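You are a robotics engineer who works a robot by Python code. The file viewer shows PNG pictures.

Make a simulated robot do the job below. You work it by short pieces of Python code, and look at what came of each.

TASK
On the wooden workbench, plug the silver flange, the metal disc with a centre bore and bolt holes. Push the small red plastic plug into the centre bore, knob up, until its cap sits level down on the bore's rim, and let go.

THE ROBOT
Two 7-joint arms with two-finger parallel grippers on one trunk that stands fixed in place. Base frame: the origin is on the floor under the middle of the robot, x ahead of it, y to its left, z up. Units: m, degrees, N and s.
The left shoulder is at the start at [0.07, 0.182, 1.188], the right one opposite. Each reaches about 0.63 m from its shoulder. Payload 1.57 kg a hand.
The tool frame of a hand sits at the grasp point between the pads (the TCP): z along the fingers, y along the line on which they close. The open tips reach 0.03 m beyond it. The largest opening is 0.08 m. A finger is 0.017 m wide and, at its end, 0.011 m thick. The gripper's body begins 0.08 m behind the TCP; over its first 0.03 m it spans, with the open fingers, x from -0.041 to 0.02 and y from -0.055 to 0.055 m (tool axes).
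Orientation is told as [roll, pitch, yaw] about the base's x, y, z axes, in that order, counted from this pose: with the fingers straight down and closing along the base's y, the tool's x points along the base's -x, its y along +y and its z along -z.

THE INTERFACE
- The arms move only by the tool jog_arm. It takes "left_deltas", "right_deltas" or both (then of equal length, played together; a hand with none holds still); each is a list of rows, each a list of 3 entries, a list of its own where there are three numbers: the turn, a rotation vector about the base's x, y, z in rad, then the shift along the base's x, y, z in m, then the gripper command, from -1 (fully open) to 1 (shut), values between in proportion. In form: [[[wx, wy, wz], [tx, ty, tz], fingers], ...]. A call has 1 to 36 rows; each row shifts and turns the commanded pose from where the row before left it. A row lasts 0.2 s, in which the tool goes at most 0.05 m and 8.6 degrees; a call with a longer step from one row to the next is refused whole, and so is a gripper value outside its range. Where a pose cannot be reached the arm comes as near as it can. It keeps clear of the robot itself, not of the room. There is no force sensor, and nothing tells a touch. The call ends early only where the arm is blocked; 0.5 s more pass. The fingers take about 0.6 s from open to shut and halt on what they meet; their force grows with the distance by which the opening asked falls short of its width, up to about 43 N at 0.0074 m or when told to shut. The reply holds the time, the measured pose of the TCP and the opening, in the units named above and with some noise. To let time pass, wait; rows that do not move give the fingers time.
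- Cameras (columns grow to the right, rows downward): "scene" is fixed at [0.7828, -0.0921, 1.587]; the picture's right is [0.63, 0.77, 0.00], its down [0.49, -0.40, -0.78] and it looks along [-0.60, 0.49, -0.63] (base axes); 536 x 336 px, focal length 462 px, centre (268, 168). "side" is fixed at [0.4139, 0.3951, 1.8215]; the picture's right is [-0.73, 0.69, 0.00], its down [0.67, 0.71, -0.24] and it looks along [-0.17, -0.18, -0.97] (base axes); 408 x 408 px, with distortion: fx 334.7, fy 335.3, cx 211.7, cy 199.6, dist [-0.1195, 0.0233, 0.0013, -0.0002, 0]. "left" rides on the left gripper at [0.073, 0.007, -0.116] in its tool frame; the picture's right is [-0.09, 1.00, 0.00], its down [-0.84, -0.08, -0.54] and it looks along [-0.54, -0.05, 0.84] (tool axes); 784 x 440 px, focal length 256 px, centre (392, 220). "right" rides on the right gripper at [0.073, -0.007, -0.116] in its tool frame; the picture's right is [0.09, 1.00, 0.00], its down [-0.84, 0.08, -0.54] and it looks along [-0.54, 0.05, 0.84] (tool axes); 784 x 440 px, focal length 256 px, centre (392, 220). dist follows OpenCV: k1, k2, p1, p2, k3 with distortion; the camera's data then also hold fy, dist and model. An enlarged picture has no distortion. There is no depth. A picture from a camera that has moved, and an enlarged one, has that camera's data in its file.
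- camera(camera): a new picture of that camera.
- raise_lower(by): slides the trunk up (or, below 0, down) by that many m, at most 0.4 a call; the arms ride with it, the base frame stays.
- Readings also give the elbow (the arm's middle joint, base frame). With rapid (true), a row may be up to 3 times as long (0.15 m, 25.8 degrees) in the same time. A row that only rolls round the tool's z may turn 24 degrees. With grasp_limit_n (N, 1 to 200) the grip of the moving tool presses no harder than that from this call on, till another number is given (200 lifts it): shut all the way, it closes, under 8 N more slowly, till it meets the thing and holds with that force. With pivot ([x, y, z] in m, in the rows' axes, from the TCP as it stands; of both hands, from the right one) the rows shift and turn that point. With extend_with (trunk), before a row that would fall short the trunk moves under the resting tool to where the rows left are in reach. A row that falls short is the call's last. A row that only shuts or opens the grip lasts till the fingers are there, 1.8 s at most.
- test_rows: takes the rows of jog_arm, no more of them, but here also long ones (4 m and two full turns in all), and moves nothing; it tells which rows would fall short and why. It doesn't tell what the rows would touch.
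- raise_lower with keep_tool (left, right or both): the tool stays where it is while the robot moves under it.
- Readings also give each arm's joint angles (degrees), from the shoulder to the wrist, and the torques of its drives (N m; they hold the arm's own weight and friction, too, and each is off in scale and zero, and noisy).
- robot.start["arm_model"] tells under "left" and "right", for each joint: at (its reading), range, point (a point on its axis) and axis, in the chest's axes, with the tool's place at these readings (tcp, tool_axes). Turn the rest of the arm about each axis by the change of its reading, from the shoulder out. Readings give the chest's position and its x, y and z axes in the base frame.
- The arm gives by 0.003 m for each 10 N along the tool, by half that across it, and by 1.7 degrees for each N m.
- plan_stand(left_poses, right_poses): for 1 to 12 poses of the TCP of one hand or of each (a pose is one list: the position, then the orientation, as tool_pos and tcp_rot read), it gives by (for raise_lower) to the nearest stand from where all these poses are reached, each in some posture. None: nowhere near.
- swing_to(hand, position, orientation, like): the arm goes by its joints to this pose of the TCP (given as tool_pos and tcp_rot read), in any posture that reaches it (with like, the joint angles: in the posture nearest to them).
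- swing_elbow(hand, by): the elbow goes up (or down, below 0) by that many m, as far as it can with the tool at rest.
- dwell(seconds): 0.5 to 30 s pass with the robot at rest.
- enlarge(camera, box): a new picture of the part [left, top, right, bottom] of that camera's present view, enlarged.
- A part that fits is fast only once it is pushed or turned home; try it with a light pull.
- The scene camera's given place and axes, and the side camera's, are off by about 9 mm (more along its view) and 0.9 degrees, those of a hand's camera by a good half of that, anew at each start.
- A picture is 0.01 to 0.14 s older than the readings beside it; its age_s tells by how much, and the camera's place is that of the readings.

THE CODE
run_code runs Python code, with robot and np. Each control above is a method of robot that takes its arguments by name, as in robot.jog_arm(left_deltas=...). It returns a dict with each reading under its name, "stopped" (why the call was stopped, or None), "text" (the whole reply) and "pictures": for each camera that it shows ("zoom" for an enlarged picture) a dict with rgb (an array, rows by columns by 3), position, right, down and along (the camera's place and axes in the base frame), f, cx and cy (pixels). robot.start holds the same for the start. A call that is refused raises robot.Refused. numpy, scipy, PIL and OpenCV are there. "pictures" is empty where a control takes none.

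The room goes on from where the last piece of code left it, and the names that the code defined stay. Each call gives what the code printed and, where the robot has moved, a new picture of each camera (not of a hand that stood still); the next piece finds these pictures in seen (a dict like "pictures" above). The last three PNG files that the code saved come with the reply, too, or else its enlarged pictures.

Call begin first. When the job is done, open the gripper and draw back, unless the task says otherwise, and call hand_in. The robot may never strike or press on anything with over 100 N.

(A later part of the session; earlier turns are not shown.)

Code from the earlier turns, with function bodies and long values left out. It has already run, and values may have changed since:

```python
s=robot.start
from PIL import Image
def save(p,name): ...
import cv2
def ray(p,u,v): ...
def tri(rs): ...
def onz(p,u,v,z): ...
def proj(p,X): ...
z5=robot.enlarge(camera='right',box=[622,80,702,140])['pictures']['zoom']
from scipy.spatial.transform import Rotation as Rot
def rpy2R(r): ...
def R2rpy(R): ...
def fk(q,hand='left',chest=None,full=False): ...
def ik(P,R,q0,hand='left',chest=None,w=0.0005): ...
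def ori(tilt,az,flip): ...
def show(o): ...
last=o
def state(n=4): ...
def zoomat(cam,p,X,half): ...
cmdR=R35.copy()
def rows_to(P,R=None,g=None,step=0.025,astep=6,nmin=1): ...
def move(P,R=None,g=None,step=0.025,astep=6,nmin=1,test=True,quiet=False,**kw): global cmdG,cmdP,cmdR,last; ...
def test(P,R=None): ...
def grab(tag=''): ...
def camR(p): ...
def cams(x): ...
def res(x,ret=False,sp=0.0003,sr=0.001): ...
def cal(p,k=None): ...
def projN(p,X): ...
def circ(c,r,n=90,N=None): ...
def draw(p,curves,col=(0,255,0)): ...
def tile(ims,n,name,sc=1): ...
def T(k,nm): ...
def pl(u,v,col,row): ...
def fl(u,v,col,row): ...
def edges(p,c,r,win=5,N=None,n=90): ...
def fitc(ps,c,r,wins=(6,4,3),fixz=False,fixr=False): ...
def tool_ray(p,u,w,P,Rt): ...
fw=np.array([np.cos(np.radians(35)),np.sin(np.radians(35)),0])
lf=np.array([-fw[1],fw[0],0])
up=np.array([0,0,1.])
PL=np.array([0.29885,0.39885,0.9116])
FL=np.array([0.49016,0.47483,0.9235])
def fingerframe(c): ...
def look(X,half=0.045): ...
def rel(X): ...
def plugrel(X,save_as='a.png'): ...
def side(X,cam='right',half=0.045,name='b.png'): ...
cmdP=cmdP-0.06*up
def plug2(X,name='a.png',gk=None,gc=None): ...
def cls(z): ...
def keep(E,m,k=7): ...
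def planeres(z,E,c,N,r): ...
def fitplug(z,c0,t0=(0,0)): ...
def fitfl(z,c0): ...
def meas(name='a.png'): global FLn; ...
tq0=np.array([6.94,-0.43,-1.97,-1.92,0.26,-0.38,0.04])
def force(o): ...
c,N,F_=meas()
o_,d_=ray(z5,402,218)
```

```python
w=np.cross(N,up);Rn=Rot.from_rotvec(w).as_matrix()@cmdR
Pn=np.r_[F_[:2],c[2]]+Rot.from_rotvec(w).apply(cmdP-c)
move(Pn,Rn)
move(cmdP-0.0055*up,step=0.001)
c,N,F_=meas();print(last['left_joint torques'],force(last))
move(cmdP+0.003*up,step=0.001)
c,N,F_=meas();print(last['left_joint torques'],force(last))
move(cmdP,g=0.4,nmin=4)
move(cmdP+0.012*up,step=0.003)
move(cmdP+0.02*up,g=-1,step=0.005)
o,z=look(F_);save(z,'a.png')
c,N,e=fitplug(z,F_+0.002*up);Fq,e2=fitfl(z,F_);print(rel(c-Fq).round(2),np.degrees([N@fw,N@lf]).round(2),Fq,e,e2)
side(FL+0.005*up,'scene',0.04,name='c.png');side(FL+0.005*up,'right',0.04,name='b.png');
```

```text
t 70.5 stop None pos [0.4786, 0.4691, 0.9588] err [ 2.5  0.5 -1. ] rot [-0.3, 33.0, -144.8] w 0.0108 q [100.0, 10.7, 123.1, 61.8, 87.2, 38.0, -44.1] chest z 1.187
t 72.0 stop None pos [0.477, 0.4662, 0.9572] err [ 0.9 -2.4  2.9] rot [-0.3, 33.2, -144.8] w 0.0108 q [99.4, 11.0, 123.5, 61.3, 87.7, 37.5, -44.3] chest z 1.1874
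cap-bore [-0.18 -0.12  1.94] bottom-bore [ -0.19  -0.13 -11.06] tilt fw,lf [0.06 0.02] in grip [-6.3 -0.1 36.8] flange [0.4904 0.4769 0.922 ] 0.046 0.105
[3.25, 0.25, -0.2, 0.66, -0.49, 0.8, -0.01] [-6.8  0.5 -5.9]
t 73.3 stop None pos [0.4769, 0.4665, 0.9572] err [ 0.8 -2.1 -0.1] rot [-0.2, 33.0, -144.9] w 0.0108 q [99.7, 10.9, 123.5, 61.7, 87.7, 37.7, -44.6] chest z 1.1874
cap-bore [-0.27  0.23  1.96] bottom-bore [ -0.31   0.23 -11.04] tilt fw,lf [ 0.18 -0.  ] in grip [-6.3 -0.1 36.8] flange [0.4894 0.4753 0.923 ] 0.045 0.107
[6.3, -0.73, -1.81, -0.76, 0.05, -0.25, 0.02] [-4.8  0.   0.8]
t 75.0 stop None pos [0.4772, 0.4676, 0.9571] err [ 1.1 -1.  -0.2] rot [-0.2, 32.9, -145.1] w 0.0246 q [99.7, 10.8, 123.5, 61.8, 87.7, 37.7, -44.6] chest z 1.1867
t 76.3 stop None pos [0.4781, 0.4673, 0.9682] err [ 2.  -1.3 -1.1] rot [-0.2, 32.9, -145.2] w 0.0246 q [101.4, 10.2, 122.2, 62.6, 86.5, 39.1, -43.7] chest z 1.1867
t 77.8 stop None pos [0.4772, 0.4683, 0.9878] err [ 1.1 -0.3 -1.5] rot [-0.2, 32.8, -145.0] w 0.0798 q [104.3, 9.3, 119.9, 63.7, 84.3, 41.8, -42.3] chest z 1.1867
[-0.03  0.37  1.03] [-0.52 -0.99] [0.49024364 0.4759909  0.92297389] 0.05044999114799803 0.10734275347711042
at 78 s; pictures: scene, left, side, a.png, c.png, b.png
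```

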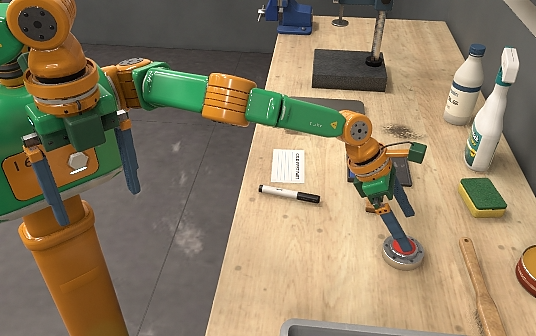

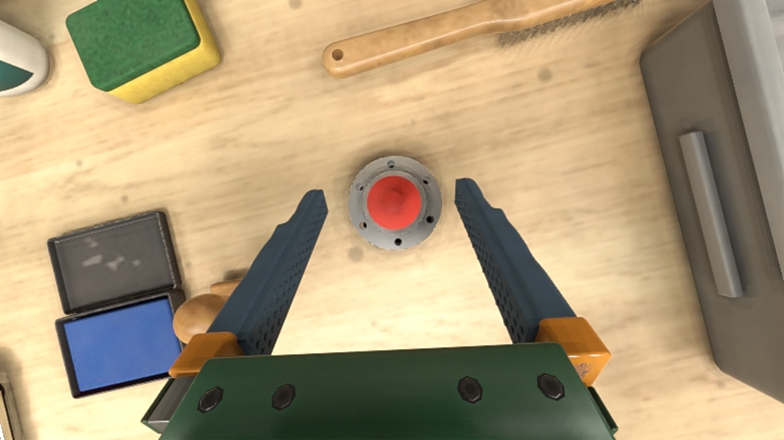

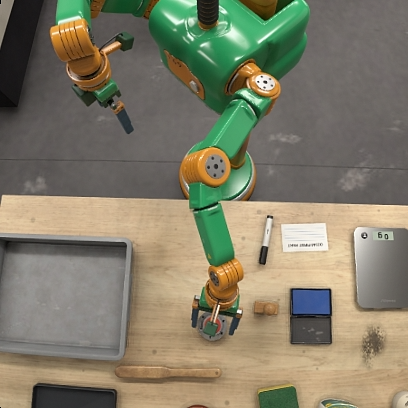

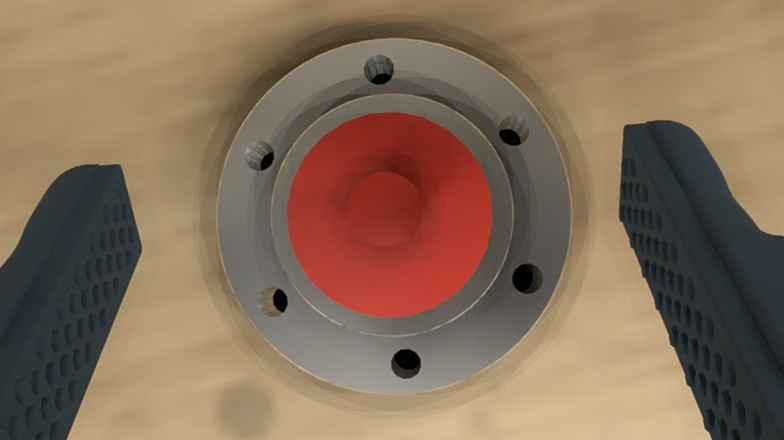

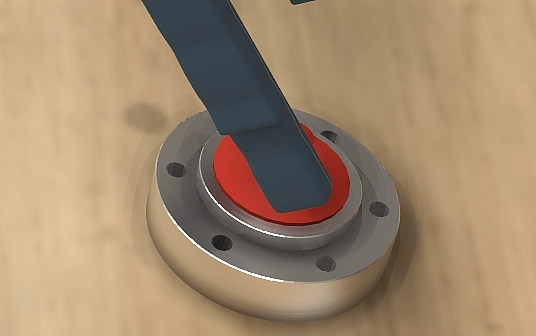

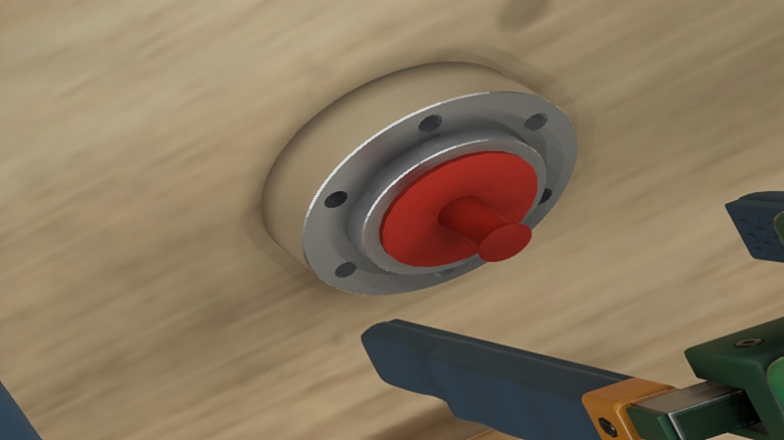

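```python
move([0.43,0.44,1.10],ori(35,35,1),step=0.02)
print(last["left joints allow a turn about the tool's z of"])
for k in range(2):
    Rn=cmdR@Rot.from_euler('z',-90,degrees=True).as_matrix()
    rows,_,_=rows_to(cmdP,Rn,astep=8);t=robot.test_rows(left_deltas=rows)['text'];print(t)
    if 'every row' not in t: break
    move(cmdP,Rn,astep=8)
side(FL+0.005*up,'scene',0.04,name='c.png');
```

```text
t 80.1 stop None pos [0.431, 0.4377, 1.0992] err [ 1.  -2.3 -0.8] rot [-0.1, 35.3, -145.1] w 0.0798 q [127.1, -4.6, 113.5, 90.1, 79.4, 48.0, -51.2] chest z 1.1889
[160.0, -220.0]
every row is in reach
t 83.0 stop None pos [0.4313, 0.4375, 1.0988] err [ 1.3 -2.5 -1.2] rot [35.1, 0.2, -54.9] w 0.0798 q [122.4, -6.4, 107.7, 89.9, 84.3, 53.4, 38.6] chest z 1.189
every row is in reach
t 85.9 stop None pos [0.4313, 0.4372, 1.0989] err [ 1.3 -2.8 -1.1] rot [-0.1, -34.6, 35.1] w 0.0798 q [119.6, -6.8, 104.2, 89.4, 87.1, 57.0, 128.6] chest z 1.189
at 86 s; pictures: scene, left, side, c.png
```

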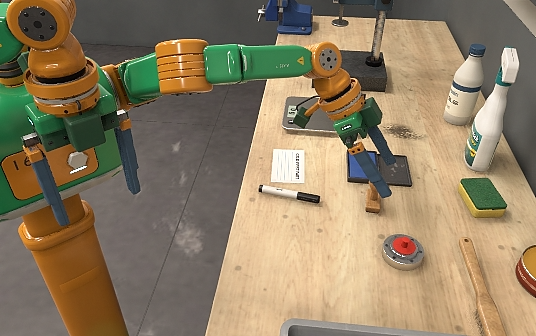

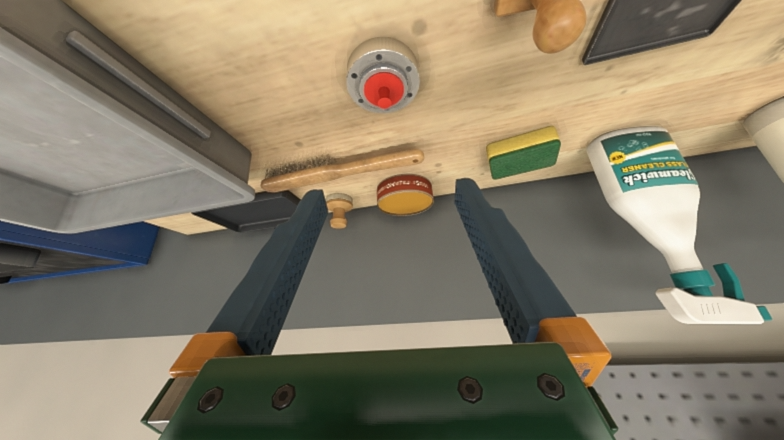

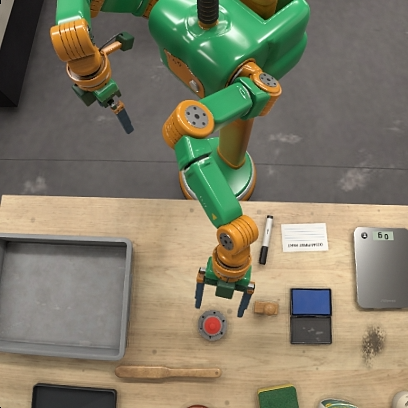

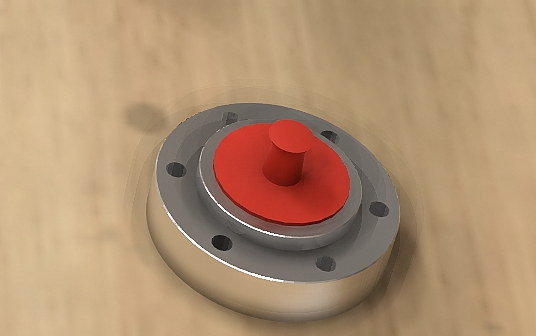

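```python
Pl=np.array([0.415,0.42,0.96]);Rl=ori(40,35,0)
test(Pl,Rl)
move(Pl+0.04*up,Rl,step=0.02)
move(Pl,Rl,step=0.01)
o,z=look(FL+0.002*up,0.03)
Image.fromarray(z['rgb'].astype(np.uint8)[::-1,::-1]).resize((1568,880),Image.BICUBIC).save('a.png')
d_=FL-z['position'];print('elev',np.degrees(np.arcsin(-d_[2]/np.linalg.norm(d_))),'mm/px',d_@z['along']/z['f']*1000)
```

```text
every row is in reach
t 87.5 stop None pos [0.4157, 0.4187, 0.9978] err [ 0.7 -1.3 -2.2] rot [0.2, -39.9, 34.8] w 0.0798 q [109.7, -11.0, 118.2, 108.6, 124.1, 46.2, 96.6] chest z 1.1885
t 88.8 stop None pos [0.415, 0.4178, 0.9578] err [ 0.  -2.2 -2.2] rot [0.1, -39.8, 34.9] w 0.0798 q [102.1, -9.9, 120.7, 106.3, 133.7, 46.3, 92.6] chest z 1.1885
elev 17.957331741239706 mm/px 0.15491419700621453
at 89 s; pictures: scene, left, side, a.png
```

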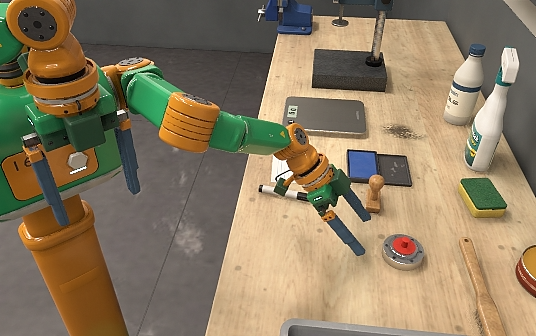

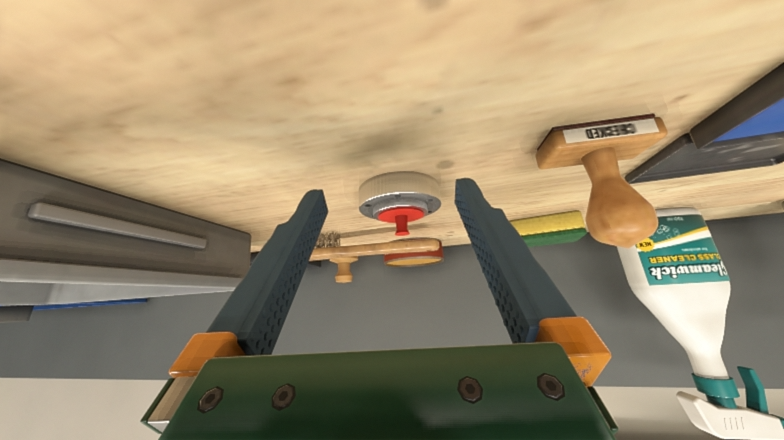

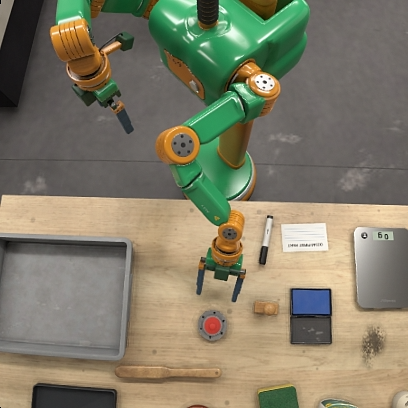

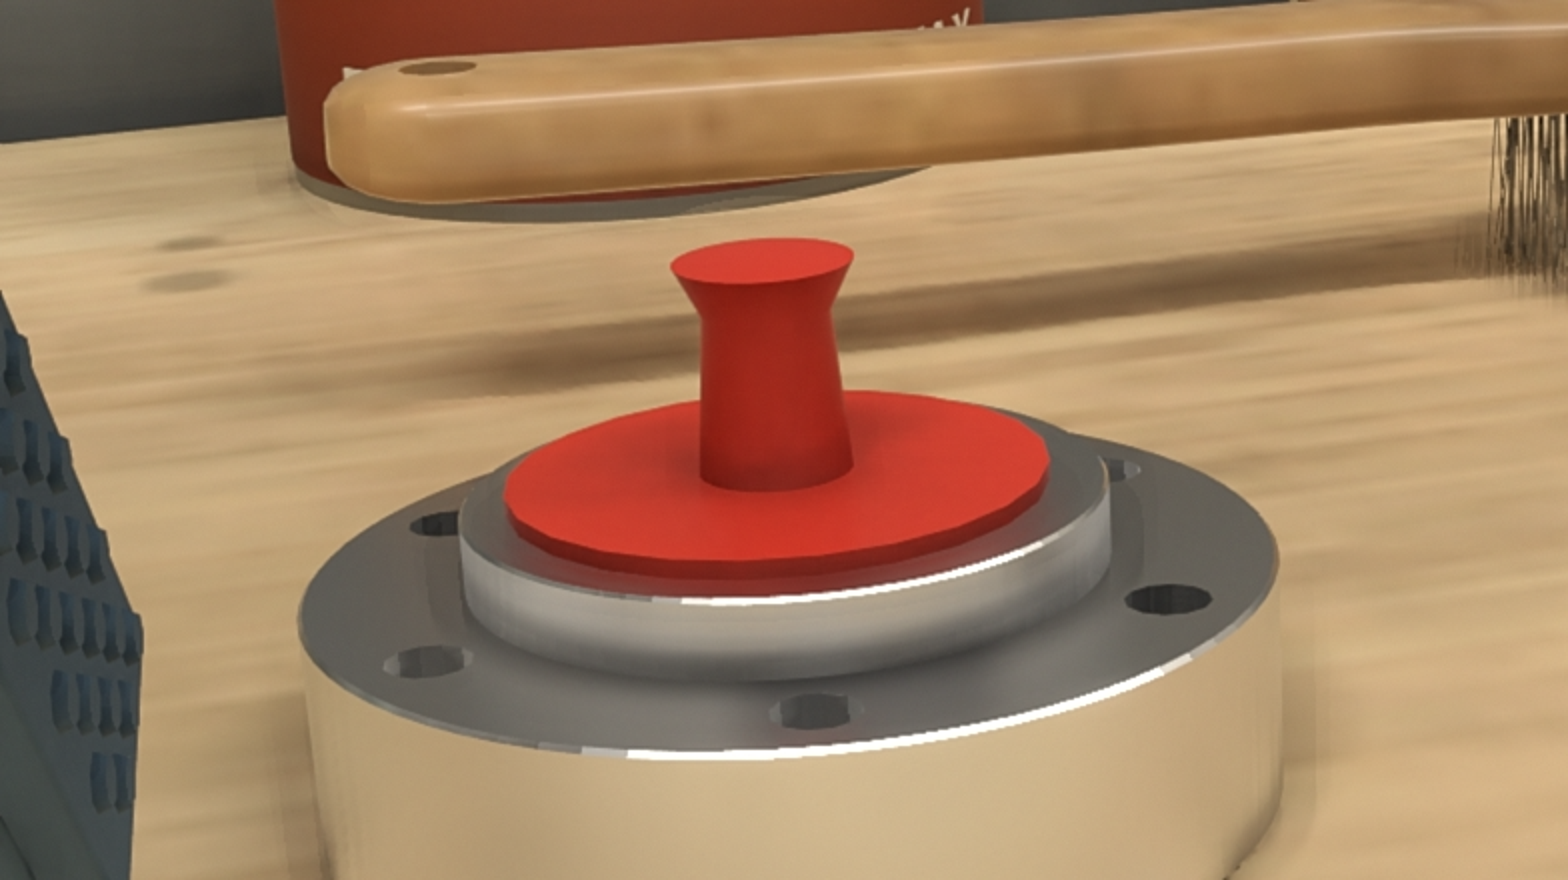

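```python
move(Pl+0.06*up-0.01*fw,step=0.015)
move([0.36,0.36,1.15],ori(25,25,0),step=0.025)
robot.dwell(seconds=2)
a=robot.camera(camera='side')['pictures']['side']['rgb'].astype(np.uint8);b=s['pictures']['side']['rgb'].astype(np.uint8)
a2=robot.camera(camera='scene')['pictures']['scene']['rgb'].astype(np.uint8);b2=s['pictures']['scene']['rgb'].astype(np.uint8)
Image.fromarray(np.hstack([b,a,cv2.absdiff(a,b)])).save('a.png');Image.fromarray(np.hstack([b2,a2,cv2.absdiff(a2,b2)])).save('b.png')
side(FL+0.005*up,'scene',0.04,name='c.png');
```

```text
t 90.7 stop None pos [0.4076, 0.4148, 1.0199] err [ 0.8  0.5 -0.1] rot [0.1, -39.8, 34.9] w 0.0798 q [113.7, -13.2, 116.1, 112.4, 119.7, 47.9, 98.1] chest z 1.1885
t 92.8 stop None pos [0.3598, 0.3587, 1.1496] err [-0.2 -1.3 -0.4] rot [-0.1, -24.9, 25.1] w 0.0798 q [146.4, -17.5, 113.6, 104.4, 57.9, 62.2, 128.7] chest z 1.1886
at 95 s; pictures: scene, left, side, a.png, b.png, c.png
```

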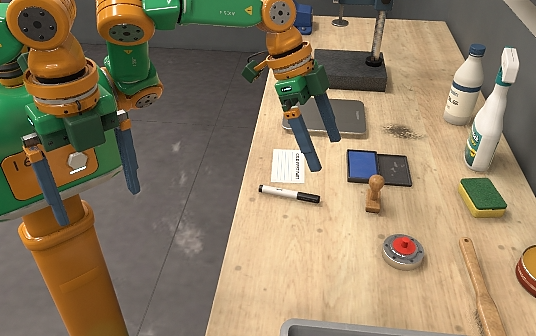

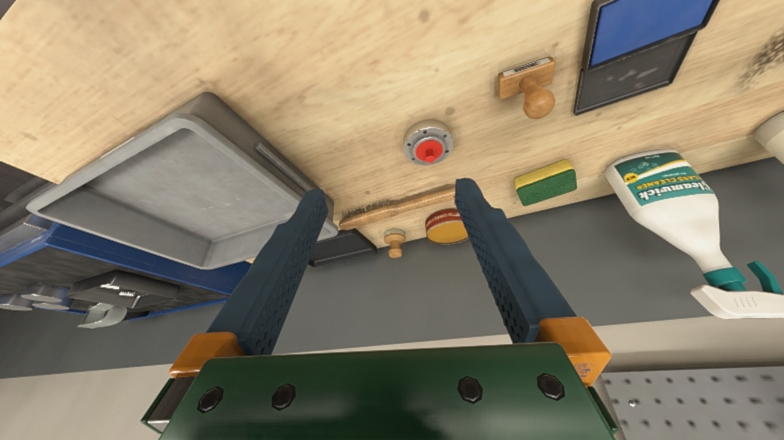

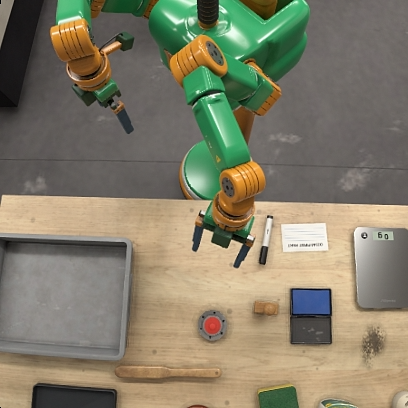

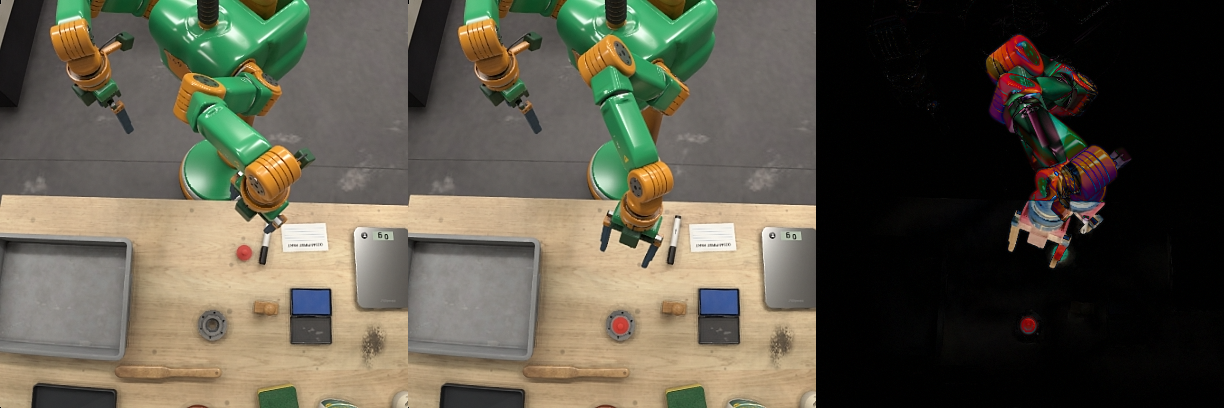

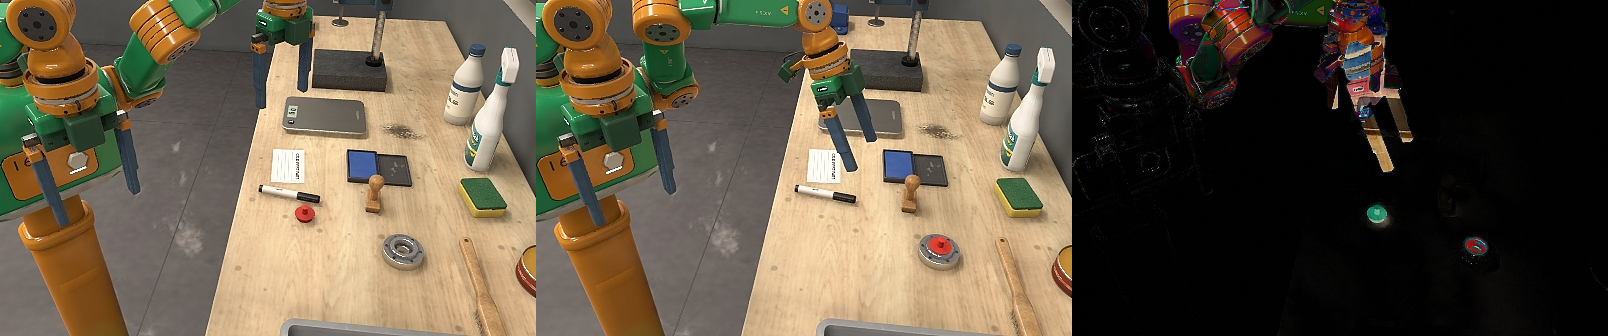

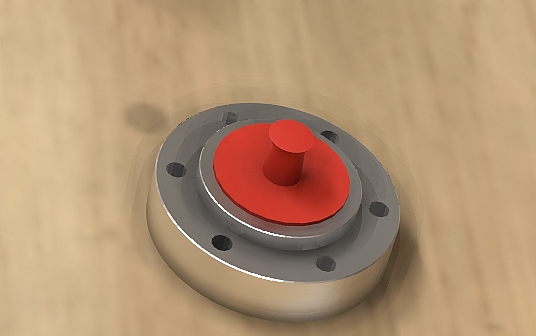

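Request:
hand_in()

```text
Handed in.
```

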